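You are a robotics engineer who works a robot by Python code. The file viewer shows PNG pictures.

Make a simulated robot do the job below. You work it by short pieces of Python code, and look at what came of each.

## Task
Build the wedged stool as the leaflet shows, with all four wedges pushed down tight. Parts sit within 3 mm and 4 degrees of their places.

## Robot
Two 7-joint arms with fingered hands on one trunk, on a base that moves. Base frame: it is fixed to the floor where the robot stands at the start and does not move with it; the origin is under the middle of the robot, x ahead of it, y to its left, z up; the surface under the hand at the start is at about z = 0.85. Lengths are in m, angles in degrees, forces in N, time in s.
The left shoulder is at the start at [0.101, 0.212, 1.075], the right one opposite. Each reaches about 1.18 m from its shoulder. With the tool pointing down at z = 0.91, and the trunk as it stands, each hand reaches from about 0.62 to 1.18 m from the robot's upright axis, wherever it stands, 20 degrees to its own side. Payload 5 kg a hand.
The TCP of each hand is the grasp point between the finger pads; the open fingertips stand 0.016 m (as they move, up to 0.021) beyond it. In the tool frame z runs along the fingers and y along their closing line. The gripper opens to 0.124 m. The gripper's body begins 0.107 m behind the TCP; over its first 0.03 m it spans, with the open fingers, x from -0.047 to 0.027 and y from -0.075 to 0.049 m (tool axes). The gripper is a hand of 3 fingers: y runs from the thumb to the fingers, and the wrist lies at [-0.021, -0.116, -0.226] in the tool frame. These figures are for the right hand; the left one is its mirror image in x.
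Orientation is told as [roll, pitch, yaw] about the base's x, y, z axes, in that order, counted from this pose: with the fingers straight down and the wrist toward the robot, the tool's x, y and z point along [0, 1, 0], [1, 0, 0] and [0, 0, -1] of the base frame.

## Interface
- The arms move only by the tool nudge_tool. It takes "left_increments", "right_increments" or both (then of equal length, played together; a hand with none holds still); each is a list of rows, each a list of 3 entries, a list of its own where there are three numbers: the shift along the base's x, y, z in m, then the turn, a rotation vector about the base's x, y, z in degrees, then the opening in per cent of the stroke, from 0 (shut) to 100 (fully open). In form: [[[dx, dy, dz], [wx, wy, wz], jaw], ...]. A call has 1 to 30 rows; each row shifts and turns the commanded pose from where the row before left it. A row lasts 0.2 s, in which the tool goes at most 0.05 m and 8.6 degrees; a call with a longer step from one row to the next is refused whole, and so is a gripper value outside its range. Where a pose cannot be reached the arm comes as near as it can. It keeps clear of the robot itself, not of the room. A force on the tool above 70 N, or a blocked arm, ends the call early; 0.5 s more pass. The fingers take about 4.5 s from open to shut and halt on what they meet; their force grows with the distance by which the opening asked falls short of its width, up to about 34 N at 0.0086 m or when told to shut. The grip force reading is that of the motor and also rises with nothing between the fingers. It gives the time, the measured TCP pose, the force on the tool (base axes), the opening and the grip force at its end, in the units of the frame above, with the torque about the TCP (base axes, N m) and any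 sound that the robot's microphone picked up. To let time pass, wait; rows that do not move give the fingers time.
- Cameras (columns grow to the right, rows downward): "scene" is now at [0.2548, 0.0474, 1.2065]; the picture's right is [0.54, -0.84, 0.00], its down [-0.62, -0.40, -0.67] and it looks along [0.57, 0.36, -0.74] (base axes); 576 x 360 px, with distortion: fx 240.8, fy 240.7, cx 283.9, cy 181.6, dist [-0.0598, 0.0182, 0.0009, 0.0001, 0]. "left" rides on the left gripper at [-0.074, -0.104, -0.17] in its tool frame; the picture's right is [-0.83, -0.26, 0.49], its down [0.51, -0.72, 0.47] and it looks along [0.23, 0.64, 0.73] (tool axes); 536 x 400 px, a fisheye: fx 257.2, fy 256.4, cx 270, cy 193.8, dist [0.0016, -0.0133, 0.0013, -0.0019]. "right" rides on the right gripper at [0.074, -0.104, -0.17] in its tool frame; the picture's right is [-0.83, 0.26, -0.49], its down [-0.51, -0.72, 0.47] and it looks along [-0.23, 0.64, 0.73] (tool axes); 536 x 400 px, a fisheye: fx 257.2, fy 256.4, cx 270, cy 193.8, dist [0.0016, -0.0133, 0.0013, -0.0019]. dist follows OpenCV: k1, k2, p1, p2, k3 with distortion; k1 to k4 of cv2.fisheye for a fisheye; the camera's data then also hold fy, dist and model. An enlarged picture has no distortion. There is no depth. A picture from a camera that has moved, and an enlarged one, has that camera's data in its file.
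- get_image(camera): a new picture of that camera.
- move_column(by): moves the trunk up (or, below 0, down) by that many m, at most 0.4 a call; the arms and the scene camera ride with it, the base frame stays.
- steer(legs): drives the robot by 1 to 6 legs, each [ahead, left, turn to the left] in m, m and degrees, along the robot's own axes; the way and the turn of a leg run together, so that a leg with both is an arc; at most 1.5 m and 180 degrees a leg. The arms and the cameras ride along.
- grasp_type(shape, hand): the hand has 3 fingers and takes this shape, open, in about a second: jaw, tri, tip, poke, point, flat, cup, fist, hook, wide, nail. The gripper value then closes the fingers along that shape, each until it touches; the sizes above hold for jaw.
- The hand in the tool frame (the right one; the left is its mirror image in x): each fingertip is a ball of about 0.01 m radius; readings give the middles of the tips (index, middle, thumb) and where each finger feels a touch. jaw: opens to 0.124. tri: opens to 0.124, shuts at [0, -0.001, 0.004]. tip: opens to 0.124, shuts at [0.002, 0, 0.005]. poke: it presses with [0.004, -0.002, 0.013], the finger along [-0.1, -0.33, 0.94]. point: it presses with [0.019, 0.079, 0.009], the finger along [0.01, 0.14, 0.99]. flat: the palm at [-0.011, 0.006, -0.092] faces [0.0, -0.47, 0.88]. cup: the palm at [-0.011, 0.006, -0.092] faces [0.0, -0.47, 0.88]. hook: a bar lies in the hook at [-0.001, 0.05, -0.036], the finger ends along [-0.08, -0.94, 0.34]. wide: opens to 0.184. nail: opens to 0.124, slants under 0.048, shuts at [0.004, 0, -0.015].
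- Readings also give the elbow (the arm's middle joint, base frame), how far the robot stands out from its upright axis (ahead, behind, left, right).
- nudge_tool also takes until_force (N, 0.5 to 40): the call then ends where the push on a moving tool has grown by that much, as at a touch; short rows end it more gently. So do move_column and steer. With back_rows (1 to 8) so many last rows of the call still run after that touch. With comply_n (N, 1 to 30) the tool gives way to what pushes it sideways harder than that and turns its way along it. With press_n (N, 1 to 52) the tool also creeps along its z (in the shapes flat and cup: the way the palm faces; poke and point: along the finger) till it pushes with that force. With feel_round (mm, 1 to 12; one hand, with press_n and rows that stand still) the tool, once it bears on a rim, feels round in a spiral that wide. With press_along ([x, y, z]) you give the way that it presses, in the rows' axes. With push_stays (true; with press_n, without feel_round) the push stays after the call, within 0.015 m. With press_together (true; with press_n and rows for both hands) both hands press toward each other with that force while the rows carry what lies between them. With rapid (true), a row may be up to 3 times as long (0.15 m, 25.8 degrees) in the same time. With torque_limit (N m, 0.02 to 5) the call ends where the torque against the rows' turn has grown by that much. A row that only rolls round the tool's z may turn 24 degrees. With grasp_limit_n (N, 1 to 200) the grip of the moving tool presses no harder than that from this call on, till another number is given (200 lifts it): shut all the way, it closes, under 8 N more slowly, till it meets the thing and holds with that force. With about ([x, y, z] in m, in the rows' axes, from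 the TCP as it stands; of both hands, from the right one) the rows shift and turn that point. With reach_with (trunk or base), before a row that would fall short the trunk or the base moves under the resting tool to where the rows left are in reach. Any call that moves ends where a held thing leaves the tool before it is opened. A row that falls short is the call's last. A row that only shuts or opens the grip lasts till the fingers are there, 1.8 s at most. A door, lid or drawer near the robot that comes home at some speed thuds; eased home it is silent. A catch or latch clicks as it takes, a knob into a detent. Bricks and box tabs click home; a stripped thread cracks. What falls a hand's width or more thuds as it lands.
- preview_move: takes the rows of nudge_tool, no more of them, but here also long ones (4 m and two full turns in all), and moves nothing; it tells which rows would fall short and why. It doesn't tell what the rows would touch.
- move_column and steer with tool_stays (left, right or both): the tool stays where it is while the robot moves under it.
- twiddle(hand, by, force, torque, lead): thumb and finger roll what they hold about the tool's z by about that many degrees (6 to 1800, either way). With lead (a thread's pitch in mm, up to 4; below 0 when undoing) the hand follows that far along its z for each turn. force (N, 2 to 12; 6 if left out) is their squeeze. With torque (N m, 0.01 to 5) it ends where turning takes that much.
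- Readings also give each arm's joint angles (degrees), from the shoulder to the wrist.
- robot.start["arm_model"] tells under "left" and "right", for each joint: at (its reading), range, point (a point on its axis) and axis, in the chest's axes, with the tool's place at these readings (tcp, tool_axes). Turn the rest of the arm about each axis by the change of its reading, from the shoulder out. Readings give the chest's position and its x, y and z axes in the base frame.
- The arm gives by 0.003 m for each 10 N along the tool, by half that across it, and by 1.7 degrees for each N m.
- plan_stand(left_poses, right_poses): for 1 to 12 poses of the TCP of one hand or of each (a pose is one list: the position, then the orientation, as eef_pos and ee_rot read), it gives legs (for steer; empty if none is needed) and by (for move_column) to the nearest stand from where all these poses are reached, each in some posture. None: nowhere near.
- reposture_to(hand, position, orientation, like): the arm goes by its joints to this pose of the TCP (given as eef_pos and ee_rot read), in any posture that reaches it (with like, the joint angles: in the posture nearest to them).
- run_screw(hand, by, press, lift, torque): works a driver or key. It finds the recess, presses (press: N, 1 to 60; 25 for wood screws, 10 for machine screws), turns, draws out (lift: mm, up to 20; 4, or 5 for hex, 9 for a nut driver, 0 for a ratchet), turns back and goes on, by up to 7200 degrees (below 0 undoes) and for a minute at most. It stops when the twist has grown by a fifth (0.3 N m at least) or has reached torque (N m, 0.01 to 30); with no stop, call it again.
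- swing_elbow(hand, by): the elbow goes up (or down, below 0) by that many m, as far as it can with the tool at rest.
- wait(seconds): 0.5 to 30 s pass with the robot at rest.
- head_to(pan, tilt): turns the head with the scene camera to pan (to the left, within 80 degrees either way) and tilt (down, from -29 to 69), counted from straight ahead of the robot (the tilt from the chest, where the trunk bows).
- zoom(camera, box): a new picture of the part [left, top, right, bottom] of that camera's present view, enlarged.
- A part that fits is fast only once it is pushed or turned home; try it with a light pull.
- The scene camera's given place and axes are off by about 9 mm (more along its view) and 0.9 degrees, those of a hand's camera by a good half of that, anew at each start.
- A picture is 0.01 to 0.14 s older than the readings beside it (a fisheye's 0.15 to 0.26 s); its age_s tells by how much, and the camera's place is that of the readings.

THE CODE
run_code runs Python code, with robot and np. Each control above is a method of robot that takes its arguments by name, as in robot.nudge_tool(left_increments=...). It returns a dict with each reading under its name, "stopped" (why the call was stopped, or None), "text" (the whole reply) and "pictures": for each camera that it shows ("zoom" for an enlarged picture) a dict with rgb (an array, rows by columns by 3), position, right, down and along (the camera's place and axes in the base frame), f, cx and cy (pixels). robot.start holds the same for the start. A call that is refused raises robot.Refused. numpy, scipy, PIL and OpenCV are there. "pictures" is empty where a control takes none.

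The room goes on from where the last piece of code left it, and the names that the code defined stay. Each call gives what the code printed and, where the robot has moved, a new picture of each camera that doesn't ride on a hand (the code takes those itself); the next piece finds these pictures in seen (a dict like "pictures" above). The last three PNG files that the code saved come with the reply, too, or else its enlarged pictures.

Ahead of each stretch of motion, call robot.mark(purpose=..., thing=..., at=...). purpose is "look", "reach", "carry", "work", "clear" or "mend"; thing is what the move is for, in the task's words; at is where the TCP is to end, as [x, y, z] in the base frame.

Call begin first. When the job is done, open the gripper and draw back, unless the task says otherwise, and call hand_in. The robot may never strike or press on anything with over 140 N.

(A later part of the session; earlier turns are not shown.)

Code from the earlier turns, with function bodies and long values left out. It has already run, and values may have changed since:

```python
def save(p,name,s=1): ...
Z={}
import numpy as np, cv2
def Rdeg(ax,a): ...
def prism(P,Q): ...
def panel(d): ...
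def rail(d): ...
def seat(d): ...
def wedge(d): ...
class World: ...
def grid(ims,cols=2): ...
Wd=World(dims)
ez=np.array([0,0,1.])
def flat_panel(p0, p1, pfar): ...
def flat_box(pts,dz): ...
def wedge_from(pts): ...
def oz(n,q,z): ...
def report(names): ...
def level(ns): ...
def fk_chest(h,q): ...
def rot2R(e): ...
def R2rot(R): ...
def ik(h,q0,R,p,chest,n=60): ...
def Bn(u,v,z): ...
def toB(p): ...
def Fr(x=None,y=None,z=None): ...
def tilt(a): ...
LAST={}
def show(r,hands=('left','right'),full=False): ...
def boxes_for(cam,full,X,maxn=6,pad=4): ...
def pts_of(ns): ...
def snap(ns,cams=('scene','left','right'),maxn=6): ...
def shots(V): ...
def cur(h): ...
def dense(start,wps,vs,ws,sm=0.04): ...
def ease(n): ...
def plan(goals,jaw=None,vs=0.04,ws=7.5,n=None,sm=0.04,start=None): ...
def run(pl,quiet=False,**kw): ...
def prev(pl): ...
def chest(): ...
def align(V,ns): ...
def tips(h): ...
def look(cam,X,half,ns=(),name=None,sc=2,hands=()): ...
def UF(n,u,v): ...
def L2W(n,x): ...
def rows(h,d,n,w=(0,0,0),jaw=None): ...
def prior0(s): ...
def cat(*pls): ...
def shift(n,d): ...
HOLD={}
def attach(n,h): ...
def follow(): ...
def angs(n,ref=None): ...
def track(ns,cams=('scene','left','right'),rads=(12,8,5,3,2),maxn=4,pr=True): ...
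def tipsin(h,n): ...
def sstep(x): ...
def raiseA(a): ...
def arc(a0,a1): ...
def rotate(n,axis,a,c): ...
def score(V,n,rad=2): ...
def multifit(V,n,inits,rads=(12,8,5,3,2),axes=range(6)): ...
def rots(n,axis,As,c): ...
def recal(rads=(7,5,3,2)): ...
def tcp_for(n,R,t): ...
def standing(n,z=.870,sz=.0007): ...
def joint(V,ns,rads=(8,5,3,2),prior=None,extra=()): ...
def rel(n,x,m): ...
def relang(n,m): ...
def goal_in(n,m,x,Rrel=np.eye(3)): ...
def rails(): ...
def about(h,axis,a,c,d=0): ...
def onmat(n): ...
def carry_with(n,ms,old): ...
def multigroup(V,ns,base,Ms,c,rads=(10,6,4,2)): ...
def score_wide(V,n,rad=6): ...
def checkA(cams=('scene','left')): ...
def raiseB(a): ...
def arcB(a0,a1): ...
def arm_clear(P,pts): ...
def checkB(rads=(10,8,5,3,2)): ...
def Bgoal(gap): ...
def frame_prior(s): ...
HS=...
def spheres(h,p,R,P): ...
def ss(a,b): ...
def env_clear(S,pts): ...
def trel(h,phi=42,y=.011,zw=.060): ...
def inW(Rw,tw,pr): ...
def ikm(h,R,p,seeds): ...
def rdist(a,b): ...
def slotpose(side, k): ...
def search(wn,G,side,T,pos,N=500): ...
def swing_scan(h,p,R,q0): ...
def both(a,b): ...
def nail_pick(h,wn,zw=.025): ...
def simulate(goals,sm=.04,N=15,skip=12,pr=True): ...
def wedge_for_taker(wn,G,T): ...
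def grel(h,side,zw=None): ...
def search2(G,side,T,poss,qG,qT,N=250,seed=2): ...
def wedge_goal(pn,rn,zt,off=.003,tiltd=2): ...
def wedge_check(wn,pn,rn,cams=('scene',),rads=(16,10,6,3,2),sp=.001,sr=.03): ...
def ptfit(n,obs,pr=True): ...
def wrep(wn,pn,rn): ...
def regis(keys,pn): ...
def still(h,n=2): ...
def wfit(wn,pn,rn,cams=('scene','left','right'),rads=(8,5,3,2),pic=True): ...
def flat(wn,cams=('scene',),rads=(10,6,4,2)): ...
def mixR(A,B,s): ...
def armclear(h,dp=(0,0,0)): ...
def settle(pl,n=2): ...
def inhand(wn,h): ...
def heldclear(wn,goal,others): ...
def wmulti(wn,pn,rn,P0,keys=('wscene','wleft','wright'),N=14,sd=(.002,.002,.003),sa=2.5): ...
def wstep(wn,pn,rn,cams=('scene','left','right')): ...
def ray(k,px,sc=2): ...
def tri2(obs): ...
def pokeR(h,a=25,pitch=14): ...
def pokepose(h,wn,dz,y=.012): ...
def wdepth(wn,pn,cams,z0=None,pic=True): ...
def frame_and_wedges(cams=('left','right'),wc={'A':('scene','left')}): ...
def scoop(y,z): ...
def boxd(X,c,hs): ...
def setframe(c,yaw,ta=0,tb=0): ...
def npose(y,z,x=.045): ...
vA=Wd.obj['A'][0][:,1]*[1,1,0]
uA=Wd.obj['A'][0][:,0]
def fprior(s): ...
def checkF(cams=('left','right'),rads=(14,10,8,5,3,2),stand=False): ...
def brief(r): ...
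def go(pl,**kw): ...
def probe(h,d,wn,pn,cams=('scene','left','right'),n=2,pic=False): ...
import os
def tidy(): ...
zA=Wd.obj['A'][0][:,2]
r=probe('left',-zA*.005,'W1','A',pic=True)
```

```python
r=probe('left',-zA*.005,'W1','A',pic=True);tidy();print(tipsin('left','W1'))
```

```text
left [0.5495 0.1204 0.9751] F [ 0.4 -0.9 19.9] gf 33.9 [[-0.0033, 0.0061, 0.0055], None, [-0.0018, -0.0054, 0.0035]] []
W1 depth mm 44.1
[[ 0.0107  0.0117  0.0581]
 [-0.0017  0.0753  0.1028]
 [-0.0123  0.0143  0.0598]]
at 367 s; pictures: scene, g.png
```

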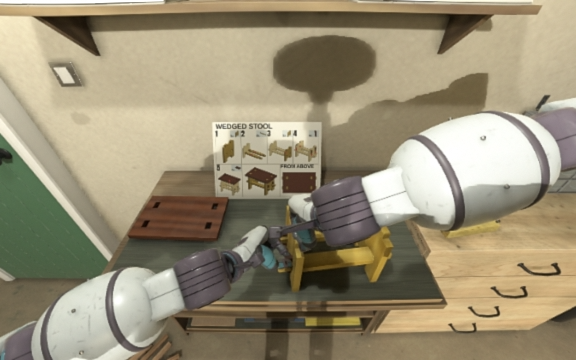

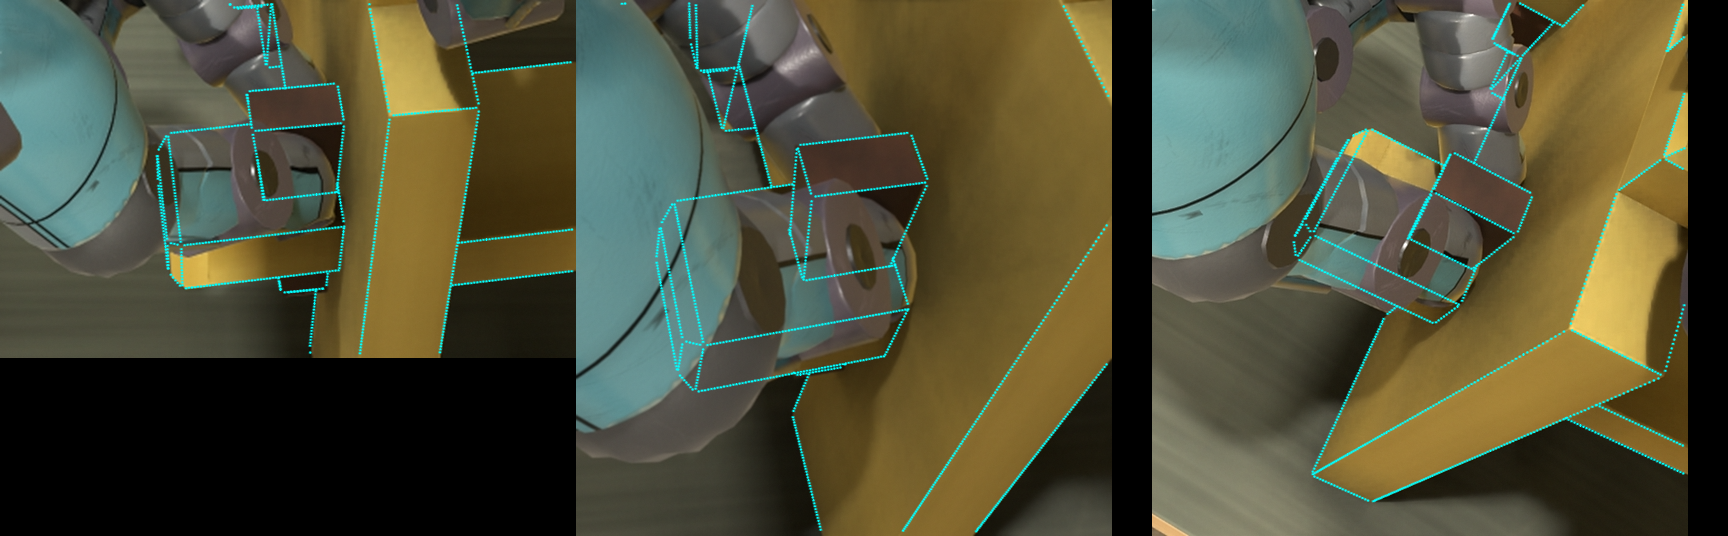

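```python
r=probe('left',-zA*.005,'W1','A')
r=probe('left',zA*.024,'W1','A',n=4,pic=True);tidy();print(tipsin('left','W1'))
```

```text
left [0.5495 0.1206 0.9717] F [-1.7 -0.3 25.8] gf 34.0 [[-0.0039, 0.003, 0.0051], None, [-0.0026, -0.0047, 0.0036]] []
W1 depth mm 44.2
left [0.5504 0.12   0.9826] F [-0.3  0.5 -0. ] gf 16.8 [[-0.0031, 0.0034, 0.0045], None, [-0.0026, -0.0064, 0.0031]] []
W1 depth mm 36.2
[[ 0.0126  0.0108  0.0566]
 [ 0.0001  0.0758  0.1039]
 [-0.0127  0.0143  0.0587]]
at 370 s; pictures: scene, g.png
```

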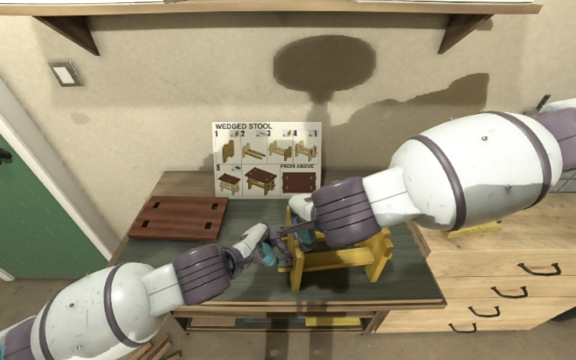

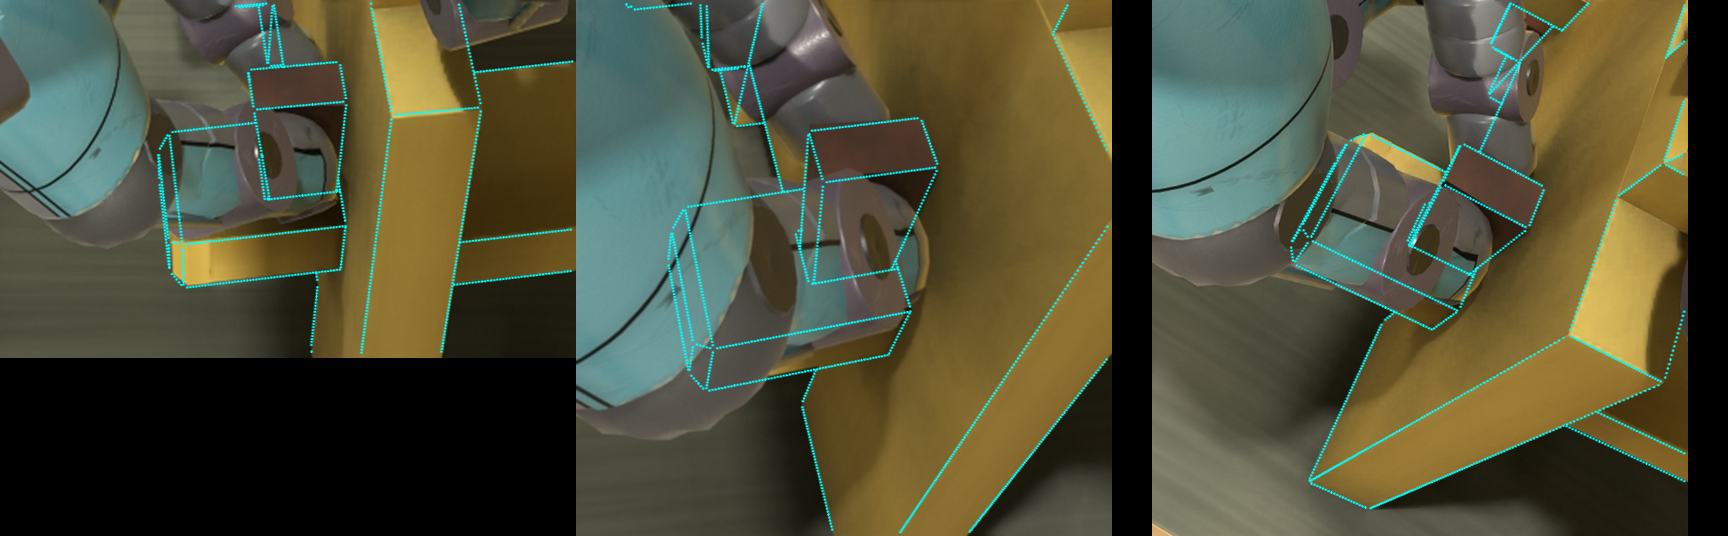

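```python
attach('W1','left')
r=go(rows('left',zA*.028,3),quiet=True)
r=run(rows('left',-zA*.037,12),until_force=2.5)
follow();del HOLD['W1']
z=rel('W1',[0,0,0],'A')[2];print('pred depth',.0878-z)
Wd.obj['W1']=(Wd.obj['A'][0],L2W('A',[rel('R1',[0,.126,0],'A')[0],.009,z]))
im=wdepth('W1','A',('scene','left','right'));save(grid(im,3),'g.png');tidy()
```

```text
STOPPED: stopped in row 1 (left hand): the force on the tool changed by as much as was asked; the commanded pose now lies on the row's line, as far along as the tool got
left uvz [0.5511 0.1191 1.0103] rot [-40.2, 0.1, 19.3] F [ 0.1 -0.1  2.6] M [-0.04  0.04  0.09] gap 0.0027 gf 33.8 q [41.4, 48.3, -55.7, 137.1, 20.3, -63.4, 96.9] elb [0.26 0.67 1.08]
   | left_touch: [[-0.0026, 0.0034, 0.0051], -, [0.0015, -0.0064, 0.0029]]
   | right_still pressing with: 30
   | left joints allow a turn about the tool's z of: [340.0, -90.0]
   | stopped in row 1 (left hand): the force on the tool changed by as much as was asked; the commanded pose now lies on the row's line, as far along as the tool got
pred depth 0.008524149383306479
W1 depth mm 12.6
at 372 s; pictures: scene, g.png
```

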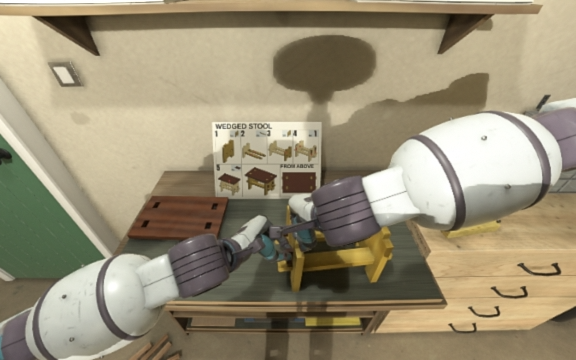

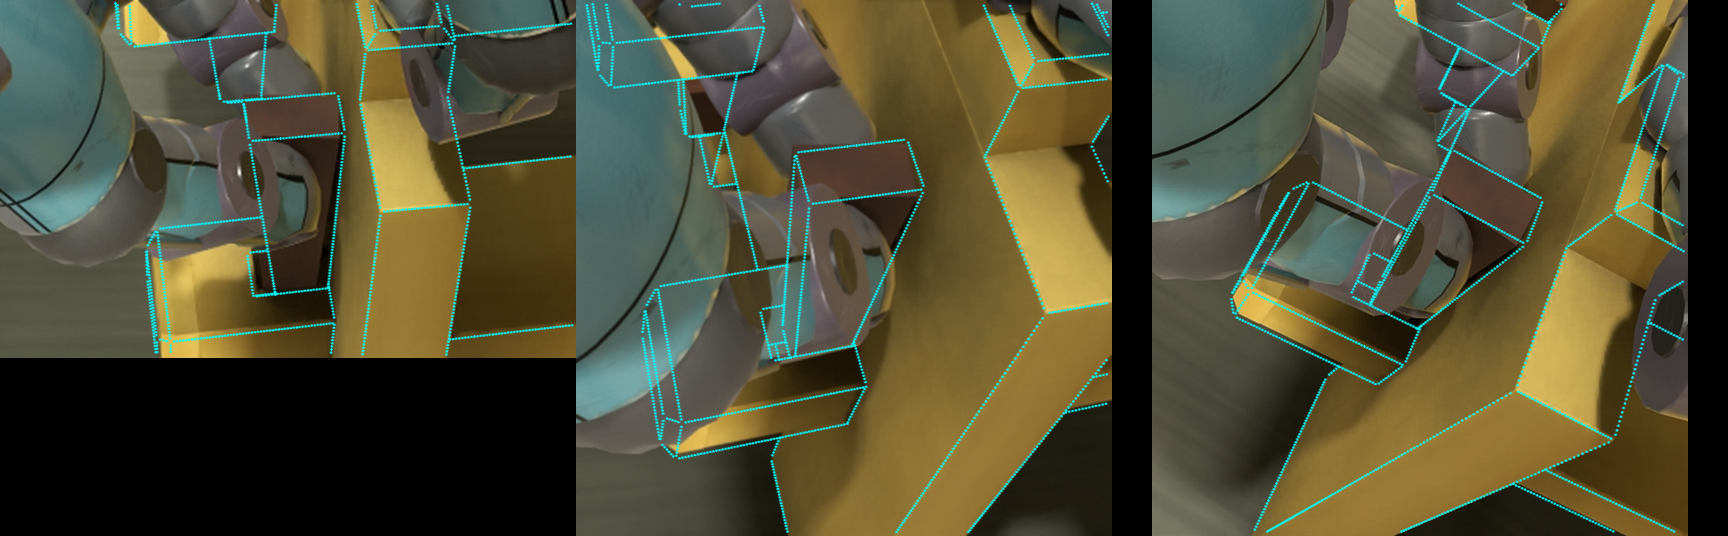

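```python
Wd.obj['W1']=(Wd.obj['A'][0],L2W('A',[rel('R1',[0,.126,0],'A')[0],.009,z]));attach('W1','left')
r=run(settle(rows('left',-zA*.036,12),2),until_force=4)
follow();del HOLD['W1']
z=rel('W1',[0,0,0],'A')[2];print('pred depth',.0878-z)
Wd.obj['W1']=(Wd.obj['A'][0],L2W('A',[rel('R1',[0,.126,0],'A')[0],.009,z]))
im=wdepth('W1','A',('scene','left','right'));save(grid(im,3),'g.png');tidy()
```

```text
STOPPED: stopped in row 3 (left hand): the force on the tool changed by as much as was asked; the commanded pose now lies on the row's line, as far along as the tool got
left uvz [0.5524 0.1185 1.0065] rot [-40.1, 0.2, 19.5] F [-0.1 -0.5 -5.2] M [0.02 0.09 0.14] gap 0.0023 gf 33.9 q [41.2, 48.1, -55.6, 137.0, 20.1, -63.6, 96.8] elb [0.26 0.67 1.08]
   | left_touch: [[-0.0034, 0.0025, 0.0052], -, [0.001, -0.0056, 0.0034]]
   | right_still pressing with: 30
   | left joints allow a turn about the tool's z of: [340.0, -90.0]
   | stopped in row 3 (left hand): the force on the tool changed by as much as was asked; the commanded pose now lies on the row's line, as far along as the tool got
pred depth 0.012316594798251881
W1 depth mm 16.1
at 373 s; pictures: scene, g.png
```

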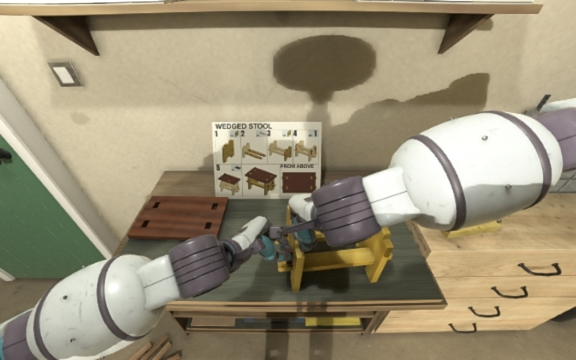

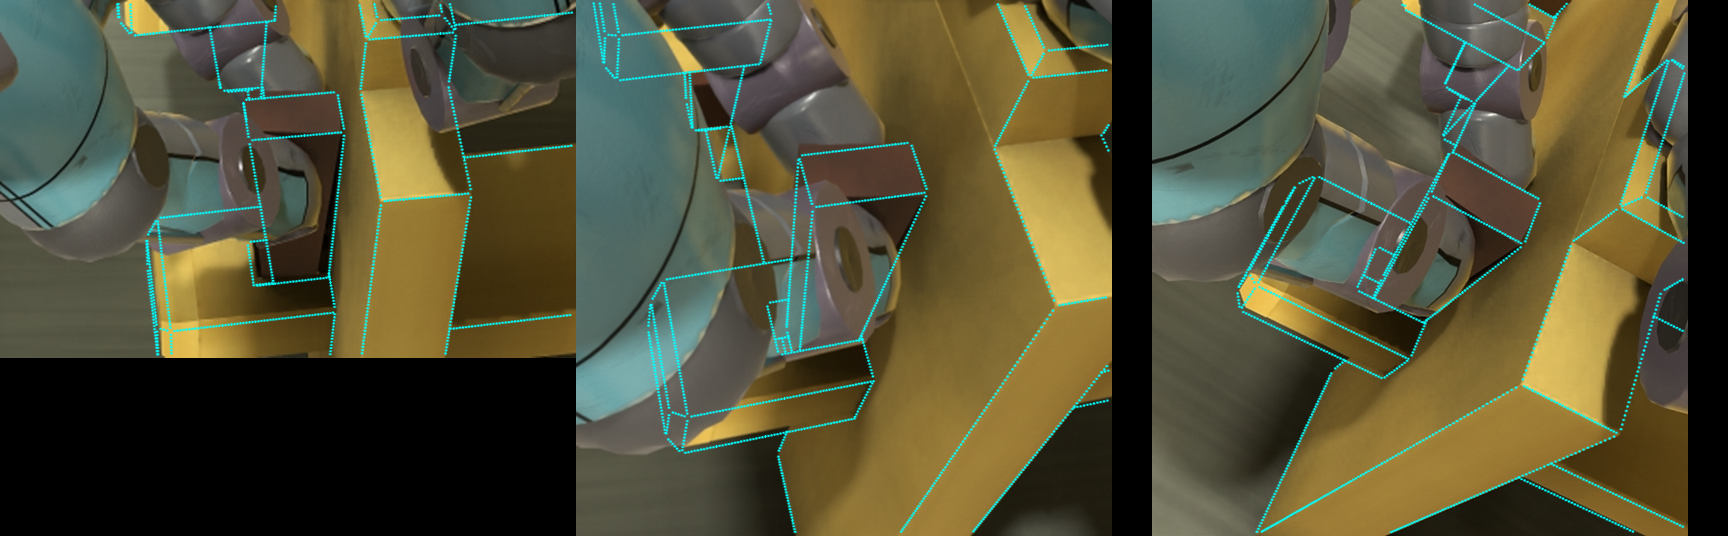

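```python
P0=Wd.obj['W1']
wfit('W1','A','R1',pic=False);wmulti('W1','A','R1',P0,N=10)
print(relang('W1','R1'),rel('W1',[0,0,0],'R1'))
save(np.hstack([cv2.resize(Z['wscene']['rgb'],None,fx=2,fy=2,interpolation=cv2.INTER_CUBIC),cv2.resize(Z['wright']['rgb'],(Z['wscene']['rgb'].shape[0]*2,)*2,interpolation=cv2.INTER_CUBIC)]),'a.png')
```

```text
n 101 med 0.296 in1 0.861
W1 tip edge vs slot mm [  1.7  -2.6 -14.7] head [-1.3  0.4 55.2] ang [-2.28 -2.62 -8.14]
77.7 W1 tip edge vs slot mm [  1.7  -2.5 -14.7] head [-1.3  0.4 55.2] ang [-2.22 -2.61 -8.11]
87.7 W1 tip edge vs slot mm [  1.    2.5 -15. ] head [-1.2  0.6 55. ] ang [ 1.63 -1.72 -6.21]
87.8 W1 tip edge vs slot mm [  1.    2.5 -14.9] head [-1.2  0.6 55. ] ang [ 1.63 -1.71 -6.27]
87.9 W1 tip edge vs slot mm [  1.    2.5 -15. ] head [-1.2  0.6 54.9] ang [ 1.64 -1.71 -6.2 ]
[ 3.96 -1.92 -6.15] [ 0.001   0.1215 -0.0054]
at 373 s; pictures: g.png, a.png
```

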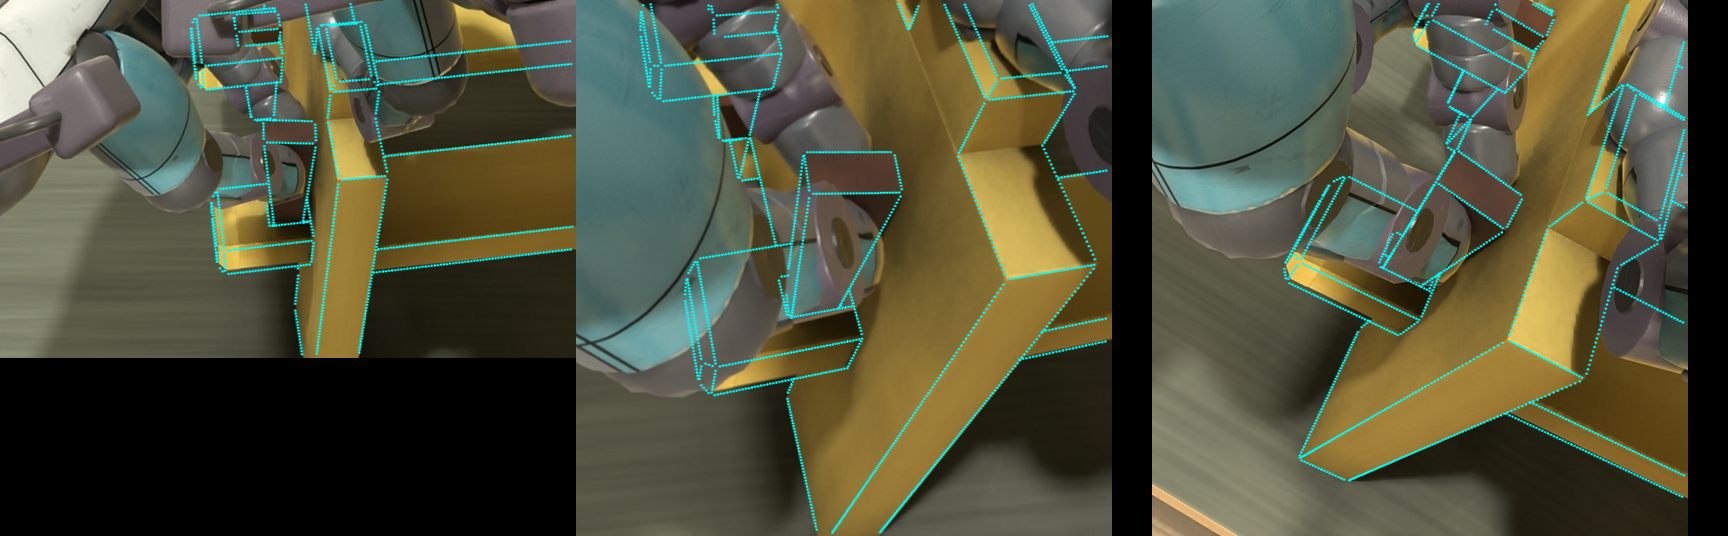

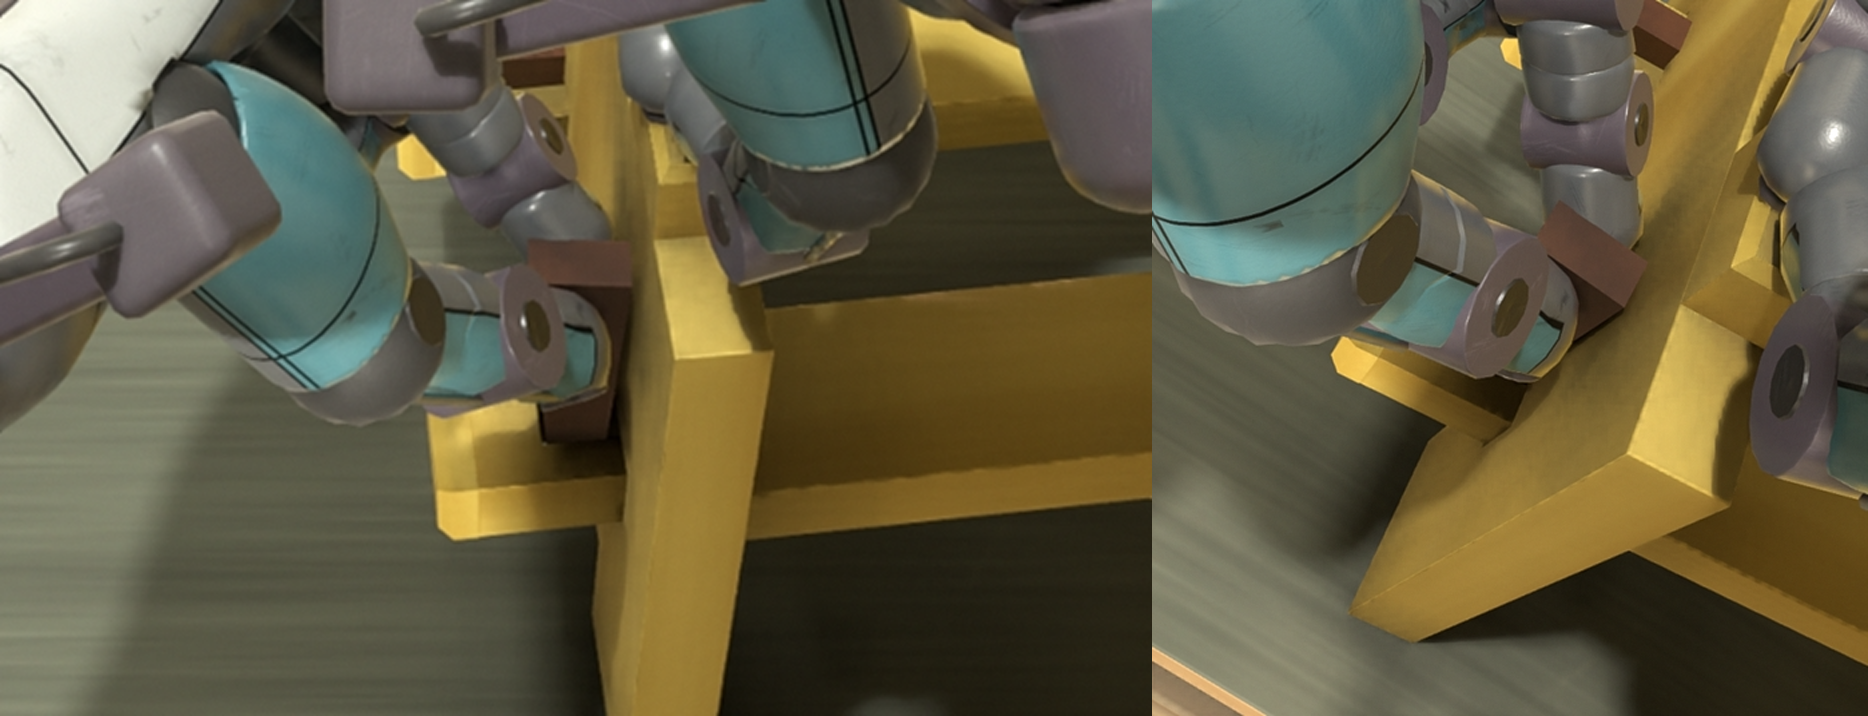

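```python
attach('W1','left');RA=Wd.obj['A'][0]
def wg(d,yaw=1.5): return RA@Rdeg(ez,yaw),L2W('A',[rel('R1',[0,.126,0],'A')[0],.0095,.0878-d])
g1=tcp_for('W1',*wg(.018));g2=tcp_for('W1',*wg(.036))
r=go(settle(plan({'left':[g1,g2]},vs=.006,ws=3,sm=0),3));print(np.round(toB(r['left_mean force']),1))
follow();P0=Wd.obj['W1'];wfit('W1','A','R1',pic=False);wmulti('W1','A','R1',P0,N=6,sd=(.001,.001,.001),sa=1.5)
```

```text
left uvz [0.5491 0.1191 0.988 ] rot [-41.9, 1.4, 26.8] F [ 1.9 -0.2  2.8] M [-0.03  0.02  0.12] gap 0.0023 gf 33.3 q [36.0, 45.7, -54.6, 137.2, 11.9, -67.1, 103.3] elb [0.24 0.65 1.05]
   | left_mean force: [0.47, -0.62, 3.37]
   | left_touch: [[-0.0028, 0.0038, 0.0057], -, [0.0018, -0.0059, 0.0034]]
   | right_mean force: [-1.36, 0.38, 29.77]
   | right_still pressing with: 30
   | left joints allow a turn about the tool's z of: [340.0, -80.0]
[ 0.3 -0.7  3.4]
n 82 med 0.333 in1 0.89
W1 tip edge vs slot mm [  2.6  -4.  -33.6] head [-1.2  0.9 36.2] ang [-3.82 -3.3  -6.32]
65.8 W1 tip edge vs slot mm [  2.9  -3.5 -33.7] head [-1.2  0.8 36.1] ang [-3.32 -3.51 -6.2 ]
66.0 W1 tip edge vs slot mm [  2.7  -4.1 -33.6] head [-1.2  0.8 36.1] ang [-3.9  -3.42 -6.43]
66.2 W1 tip edge vs slot mm [  2.7  -4.2 -33.5] head [-1.2  0.9 36.2] ang [-3.95 -3.45 -6.48]
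67.3 W1 tip edge vs slot mm [  3.1  -2.7 -33.8] head [-1.1  0.8 36. ] ang [-2.69 -3.57 -5.88]
at 375 s; pictures: scene, g.png
```

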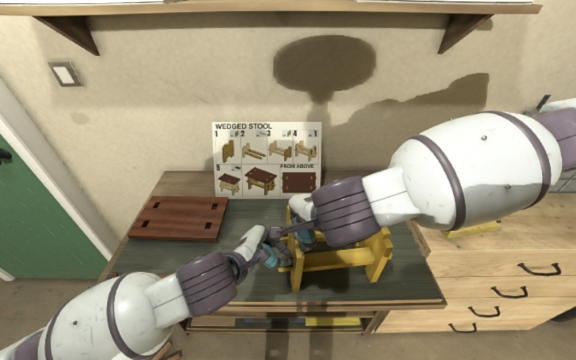

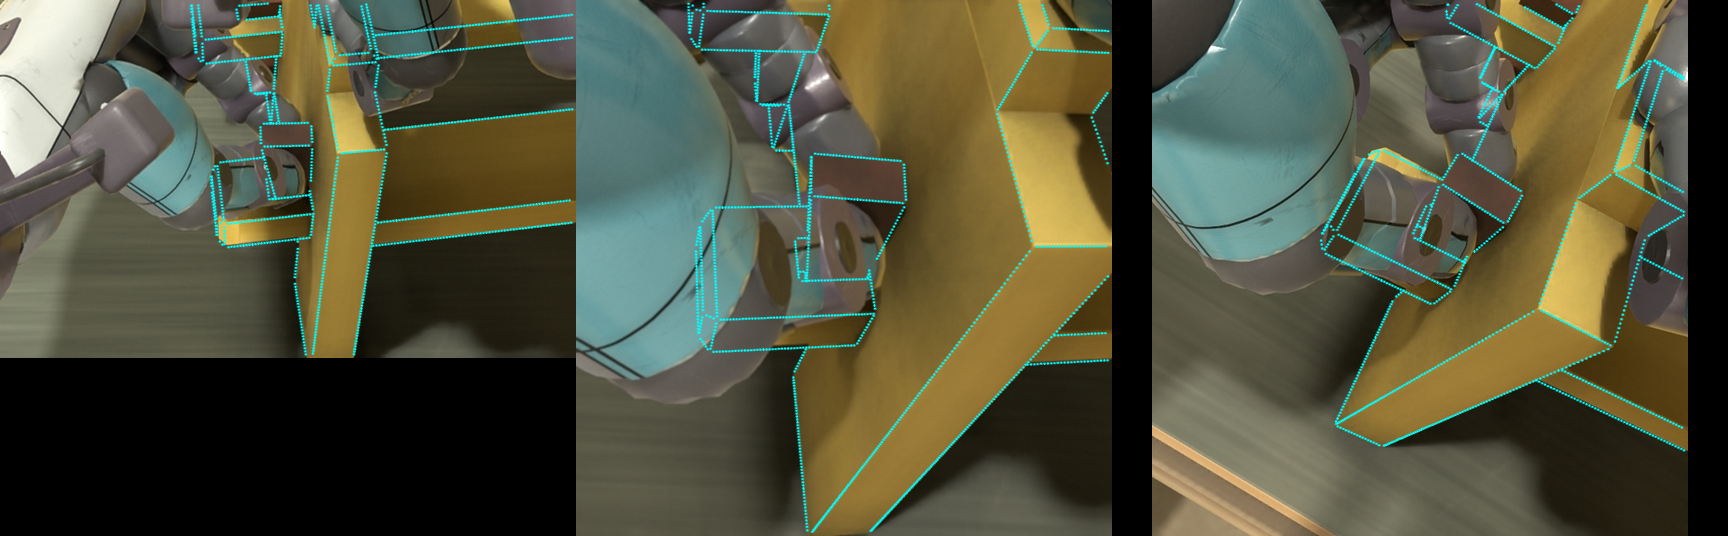

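```python
del HOLD['W1']
r=run(rows('left',[0,0,0],1,jaw=20))
Wd.obj['W1']=wg(.044,0);shift('W1',-vA*.0005)
im=wdepth('W1','A',('scene','left','right'));save(grid(im,3),'g.png');tidy()
print(LAST['left_fingertips'])
```

```text
left uvz [0.5494 0.1201 0.9873] rot [-41.8, 1.3, 26.6] F [-0.3  1.4  0.3] M [ 0.    0.01 -0.06] gap 0.0252 gf 0.0 q [36.0, 45.8, -54.7, 137.2, 11.8, -66.9, 103.1] elb [0.24 0.65 1.05]
   | left_mean force: [0.18, 0.25, 0.91]
   | left_touch: [-, -, [-0.0041, -0.0277, 0.0174]]
   | right_mean force: [-1.06, -0.22, 29.89]
   | right_still pressing with: 30
   | left joints allow a turn about the tool's z of: [340.0, -80.0]
W1 depth mm 44.3
[[-0.0019, 0.0228, 0.0051], [0.012, -0.0052, -0.0575], [0.0013, -0.0239, 0.0037]]
at 377 s; pictures: scene, g.png
```

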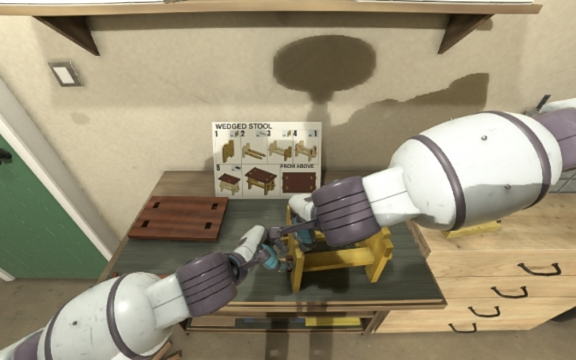

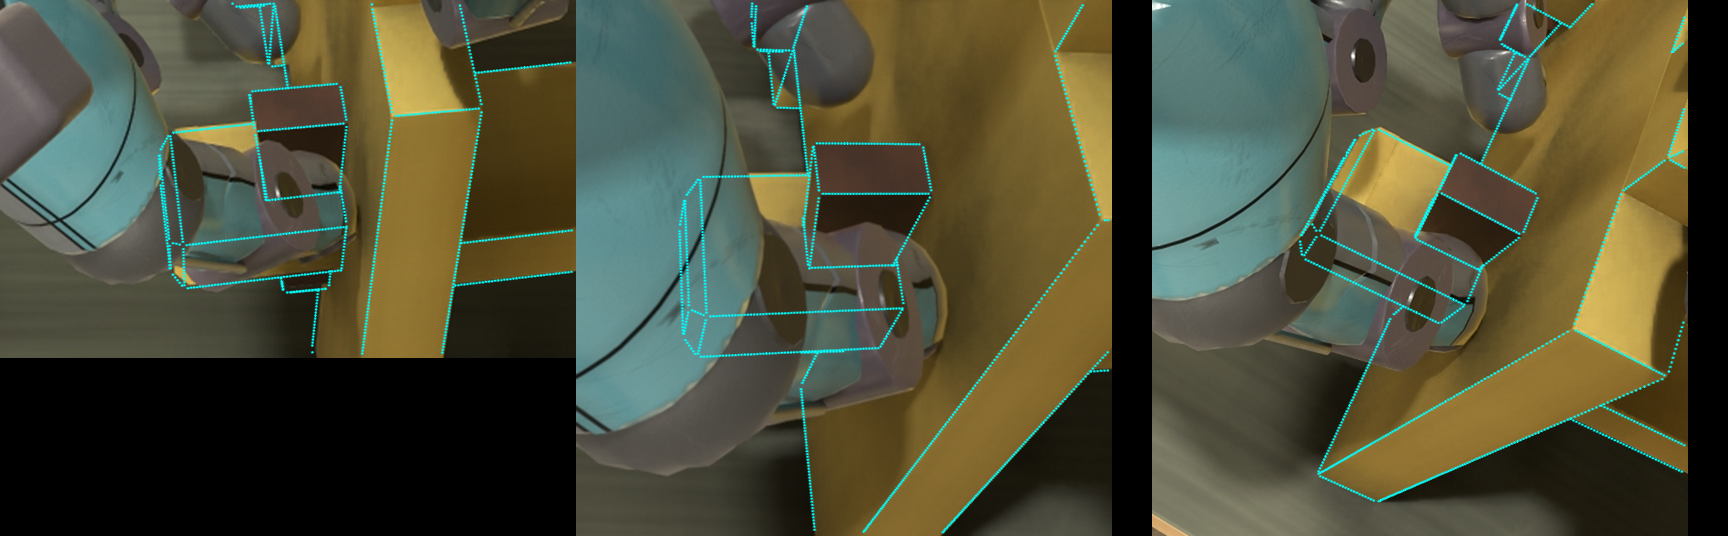

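```python
def presspose(h,wn,dz,phi=35,y=.0128,x=-.001):
    Rw,tw=Wd.obj[wn];R=Rw@trel(h,phi=phi)[1];s=1 if h=='left' else -1;c=np.array([-.002*s,.0097,.005])
    return L2W(wn,[x*s,y,.07+.011+dz])-R@c,R
g=presspose('left','W1',.002);p,R=cur('left')
goals=[(p+zA*.016+vA*.004,mixR(R,g[1],.6)),g]
simulate({'left':goals});print(toB(g[0]),toB(p))
```

```text
L err 0.000 fingers 0.017 arm 0.059 table 0.162 leaflet 0.338 | R err 0.000 fingers -0.002 arm 0.070 table 0.260 leaflet 0.367 | hands -0.000 {'left': [43, 45, -58, 138, 19, -74, 94], 'right': [114, 40, -117, 137, 42, -70, 103]}
[0.5378 0.1174 1.0006] [0.5494 0.1201 0.9873]
at 377 s; pictures: none, as the robot has not moved
```

```python
for phi in (40,44,48):
    g=presspose('left','W1',.002,phi=phi);goals=[(p+zA*.016+vA*.004,mixR(R,g[1],.6)),g];simulate({'left':goals})
print(np.round(HS,3))
```

```text
L err 0.000 fingers 0.017 arm 0.065 table 0.162 leaflet 0.338 | R err 0.000 fingers -0.002 arm 0.070 table 0.260 leaflet 0.367 | hands 0.005 {'left': [41, 47, -56, 138, 18, -67, 96], 'right': [114, 40, -117, 137, 42, -70, 103]}
L err 0.000 fingers 0.017 arm 0.069 table 0.162 leaflet 0.338 | R err 0.000 fingers -0.002 arm 0.070 table 0.260 leaflet 0.367 | hands 0.011 {'left': [38, 49, -55, 138, 17, -62, 98], 'right': [114, 40, -117, 137, 42, -70, 103]}
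L err 0.000 fingers 0.017 arm 0.069 table 0.162 leaflet 0.338 | R err 0.000 fingers -0.002 arm 0.070 table 0.260 leaflet 0.367 | hands 0.017 {'left': [36, 50, -54, 137, 16, -56, 100], 'right': [114, 40, -117, 137, 42, -70, 103]}
[[ 0.    -0.02   0.003  0.011]
 [ 0.    -0.03  -0.021  0.014]
 [ 0.003 -0.04  -0.062  0.016]
 [ 0.004 -0.04  -0.095  0.022]
 [ 0.002  0.015  0.005  0.01 ]
 [ 0.006  0.03  -0.014  0.013]
 [ 0.01   0.04  -0.04   0.014]
 [ 0.017  0.035 -0.088  0.015]
 [-0.015  0.035 -0.04   0.014]
 [-0.014  0.005 -0.035  0.012]
 [-0.013 -0.004 -0.06   0.01 ]
 [-0.02   0.04  -0.088  0.015]
 [-0.008  0.01  -0.11   0.032]
 [-0.012 -0.03  -0.13   0.035]
 [-0.021 -0.07  -0.165  0.04 ]
 [-0.021 -0.116 -0.226  0.069]
 [ 0.078 -0.11  -0.178  0.02 ]
 [ 0.04  -0.09  -0.172  0.01 ]]
at 377 s; pictures: none, as the robot has not moved
```

```python
g=presspose('left','W1',.002,phi=45,y=.0135);goals=[(p+zA*.014+vA*.004,mixR(R,g[1],.6)),g]
r=go(settle(plan({'left':goals},vs=.008,ws=3,jaw={'left':lambda s:20 if s<.4 else 0}),3),grasp_limit_n=30)
print(tipsin('left','W1'),r['left_fingertips'])
a=look('left',L2W('W1',[0,.01,.07]),50,['W1'],hands=('left',));b=look('right',L2W('W1',[0,.01,.07]),50,[])
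save(np.hstack([a,b]),'g.png',.75)
```

```text
left uvz [0.5388 0.1179 1.0006] rot [-42.6, 0.1, 19.4] F [ 0.7 -0.9  0.7] M [-0.   -0.01  0.  ] gap 0.0 gf 2.8 q [38.2, 49.2, -55.7, 137.7, 17.1, -60.2, 98.9] elb [0.24 0.67 1.07]
   | left_mean force: [-0.24, 0.13, -0.1]
   | right_mean force: [-1.2, 0.04, 29.92]
   | right_still pressing with: 30
   | left joints allow a turn about the tool's z of: [340.0, -90.0]
[[-0.0026  0.0104  0.0845]
 [-0.0133  0.0684  0.1198]
 [-0.0195  0.0151  0.0817]] [[-0.0042, 0.0071, 0.0061], [0.0119, -0.0036, -0.0598], [0.0011, -0.0098, 0.0048]]
at 380 s; pictures: scene, g.png
```

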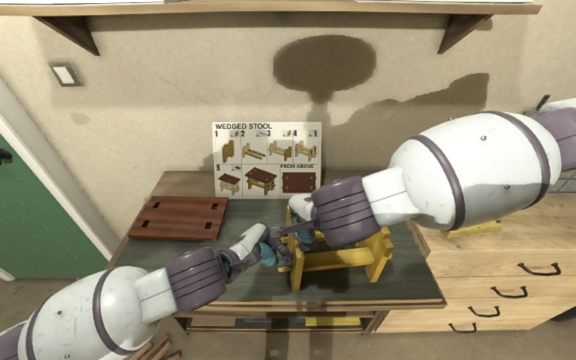

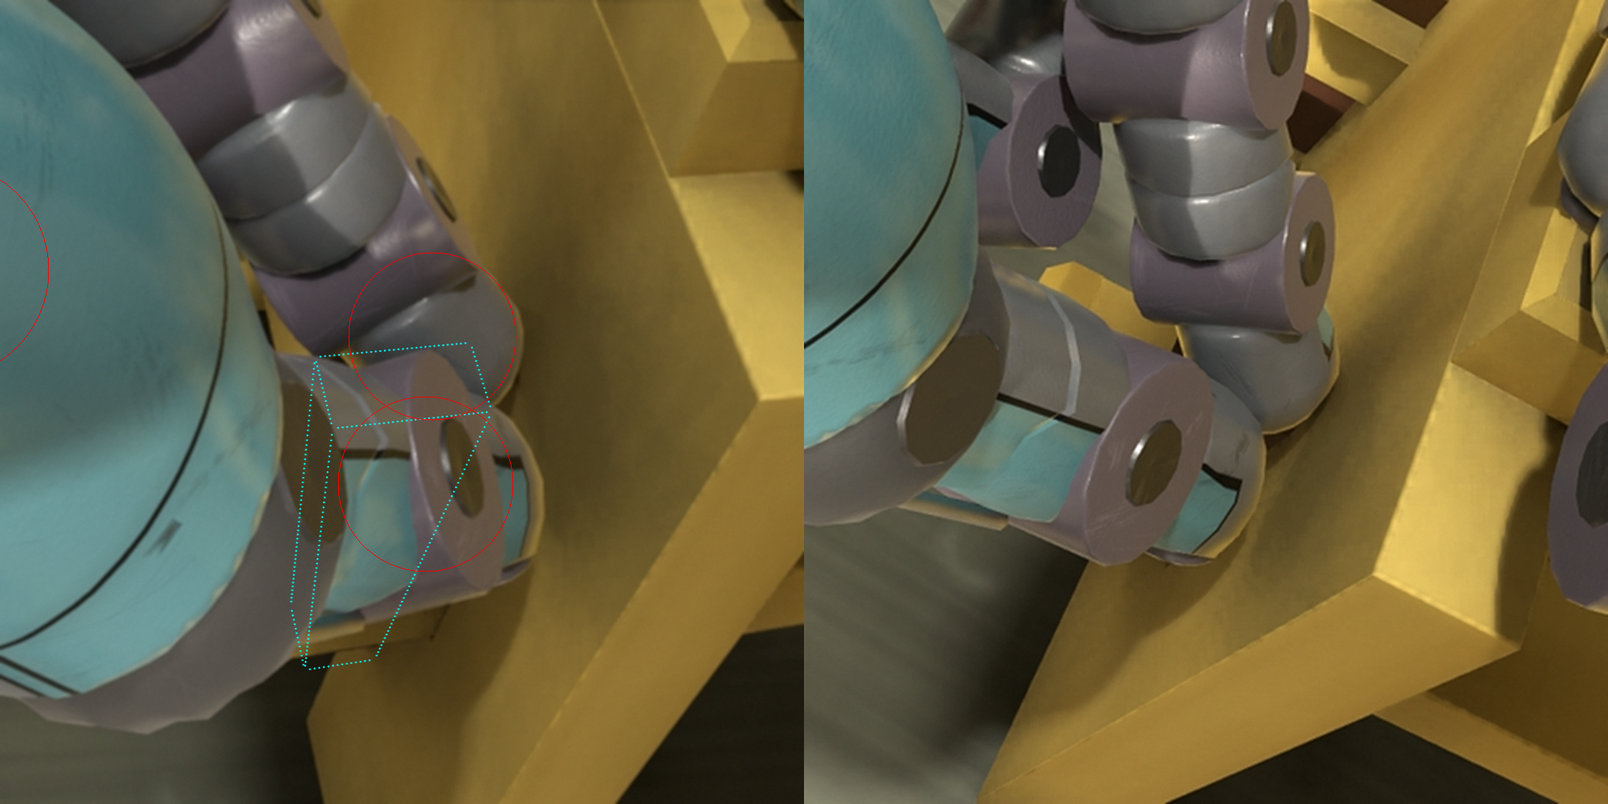

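```python
def fz(h,pn): return round((.0878+.07+.0097-tipsin(h,pn)[0][2])*1000,1)
r=probe('left',-zA*.007+uA*.002+vA*.0025,'W1','A',cams=('scene',));print(fz('left','A'),tipsin('left','W1')[0])
r=probe('left',-zA*.004,'W1','A',cams=('scene',),pic=True);print(fz('left','A'),tipsin('left','W1')[0]);tidy()
```

```text
left [0.5389 0.1214 0.994 ] F [0.  0.  1.3] gf 8.6 None []
W1 depth mm 46.5
44.1 [-0.0063  0.0135  0.0821]
left [0.5402 0.1218 0.9936] F [-0.  -0.4 10.9] gf 3.0 [[0.001, 0.0028, 0.0107], None, None] []
W1 depth mm 47.5
43.6 [-0.0059  0.0133  0.0836]
at 386 s; pictures: scene, g.png
```

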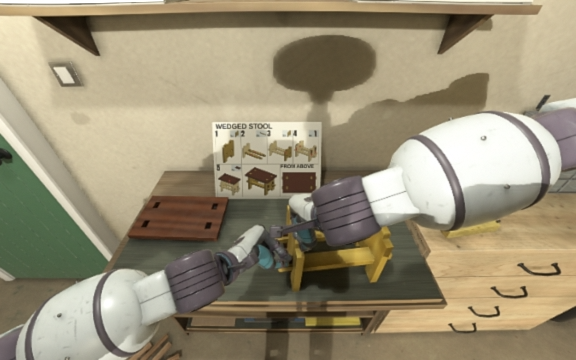

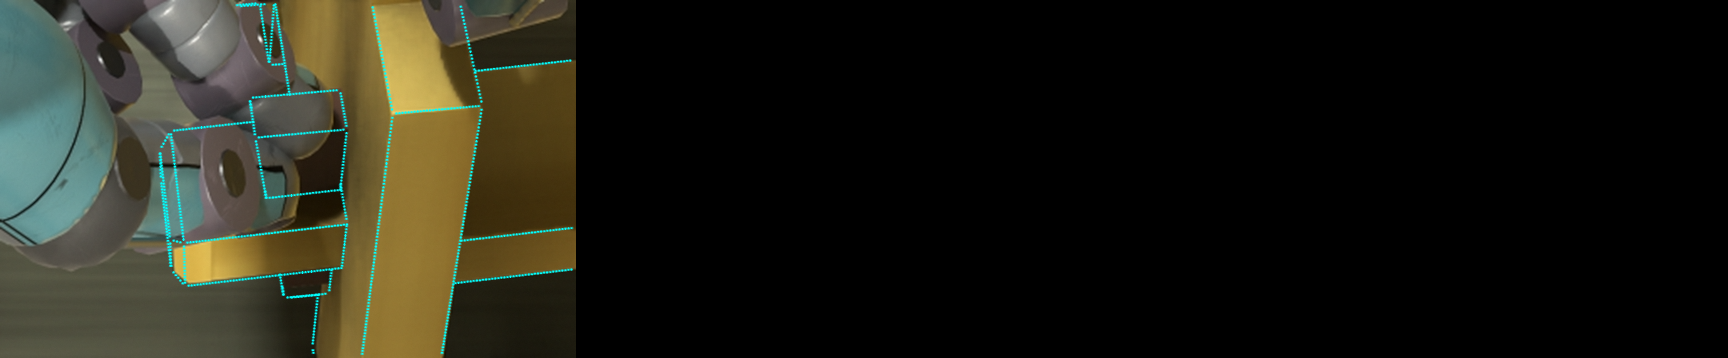

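```python
r=probe('left',-zA*.004+uA*.001,'W1','A',cams=None);print(fz('left','A'),tipsin('left','W1')[0])
r=probe('left',-zA*.005,'W1','A',cams=('scene',),pic=True);print(fz('left','A'),tipsin('left','W1')[0])
```

```text
left [0.5387 0.1221 0.9921] F [-0.3 -0.2 13.5] gf 2.8 [[-0.0019, 0.0055, 0.012], None, None] []
43.3 [-0.008   0.0133  0.0839]
left [0.5389 0.1226 0.9916] F [-0.3  0.6 24.1] gf 3.0 [[-0.0018, 0.0054, 0.0126], None, None] []
W1 depth mm 51.4
43.8 [-0.0077  0.0139  0.0873]
at 389 s; pictures: scene, dscene.png, g.png
```

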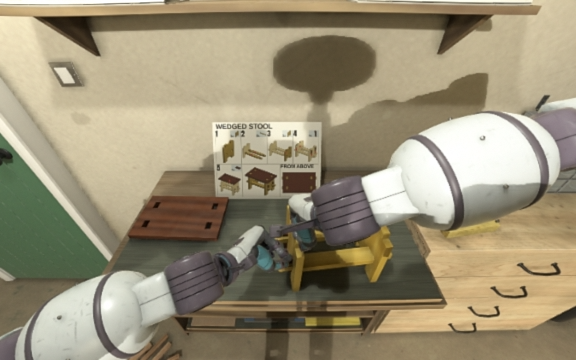

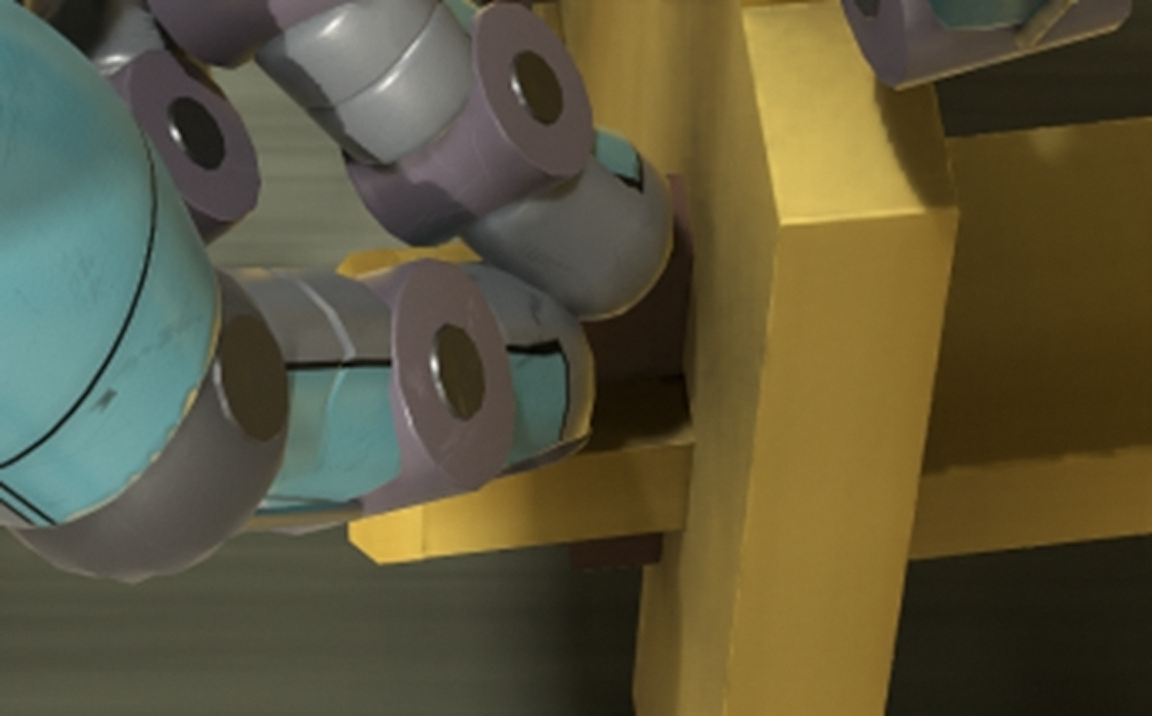

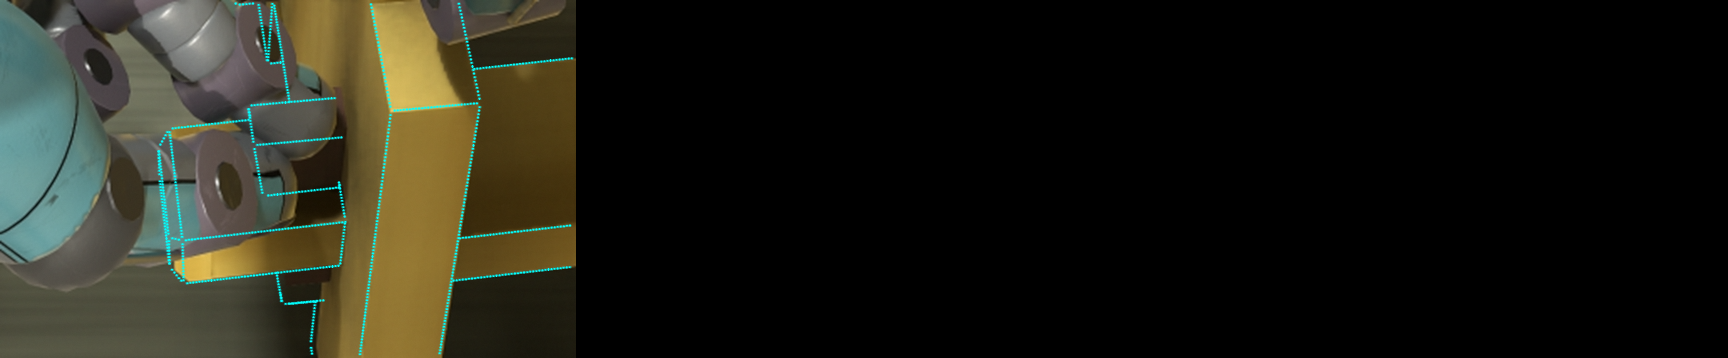

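```python
Wd.obj['W1']=wg(.045,0);shift('W1',-vA*.0005)
r=probe('left',-zA*.005,'W1','A',cams=None);print(fz('left','A'),tipsin('left','W1')[0])
r=go(cat(rows('left',zA*.020,3),rows('left',uA*.005,1,jaw=22),rows('left',uA*.005,1,jaw=22),rows('left',[0,0,0],2,jaw=22)))
print(tipsin('left','W1'))
im=wdepth('W1','A',('scene','left','right'));save(grid(im,3),'g.png');tidy()
```

```text
left [0.5412 0.1223 0.9903] F [ 0.5  1.9 33.2] gf 3.2 [[-0.0023, 0.0053, 0.0127], None, None] []
45.0 [-0.0055  0.013   0.0797]
left uvz [0.5495 0.1222 0.9964] rot [-42.6, -0.1, 19.4] F [ 0.2 -0.9 -0.6] M [ 0.01 -0.02  0.  ] gap 0.0298 gf 0.0 q [38.1, 49.2, -54.8, 136.1, 18.3, -58.8, 97.6] elb [0.24 0.67 1.07]
   | left_mean force: [0.24, 0.37, -0.16]
   | right_mean force: [-2.0, -1.08, 29.16]
   | right_still pressing with: 30
   | left joints allow a turn about the tool's z of: [340.0, -90.0]
[[ 0.0267  0.0148  0.0798]
 [-0.0022  0.0701  0.1136]
 [-0.0249  0.0188  0.0796]]
W1 depth mm 46.7
at 392 s; pictures: scene, g.png
```

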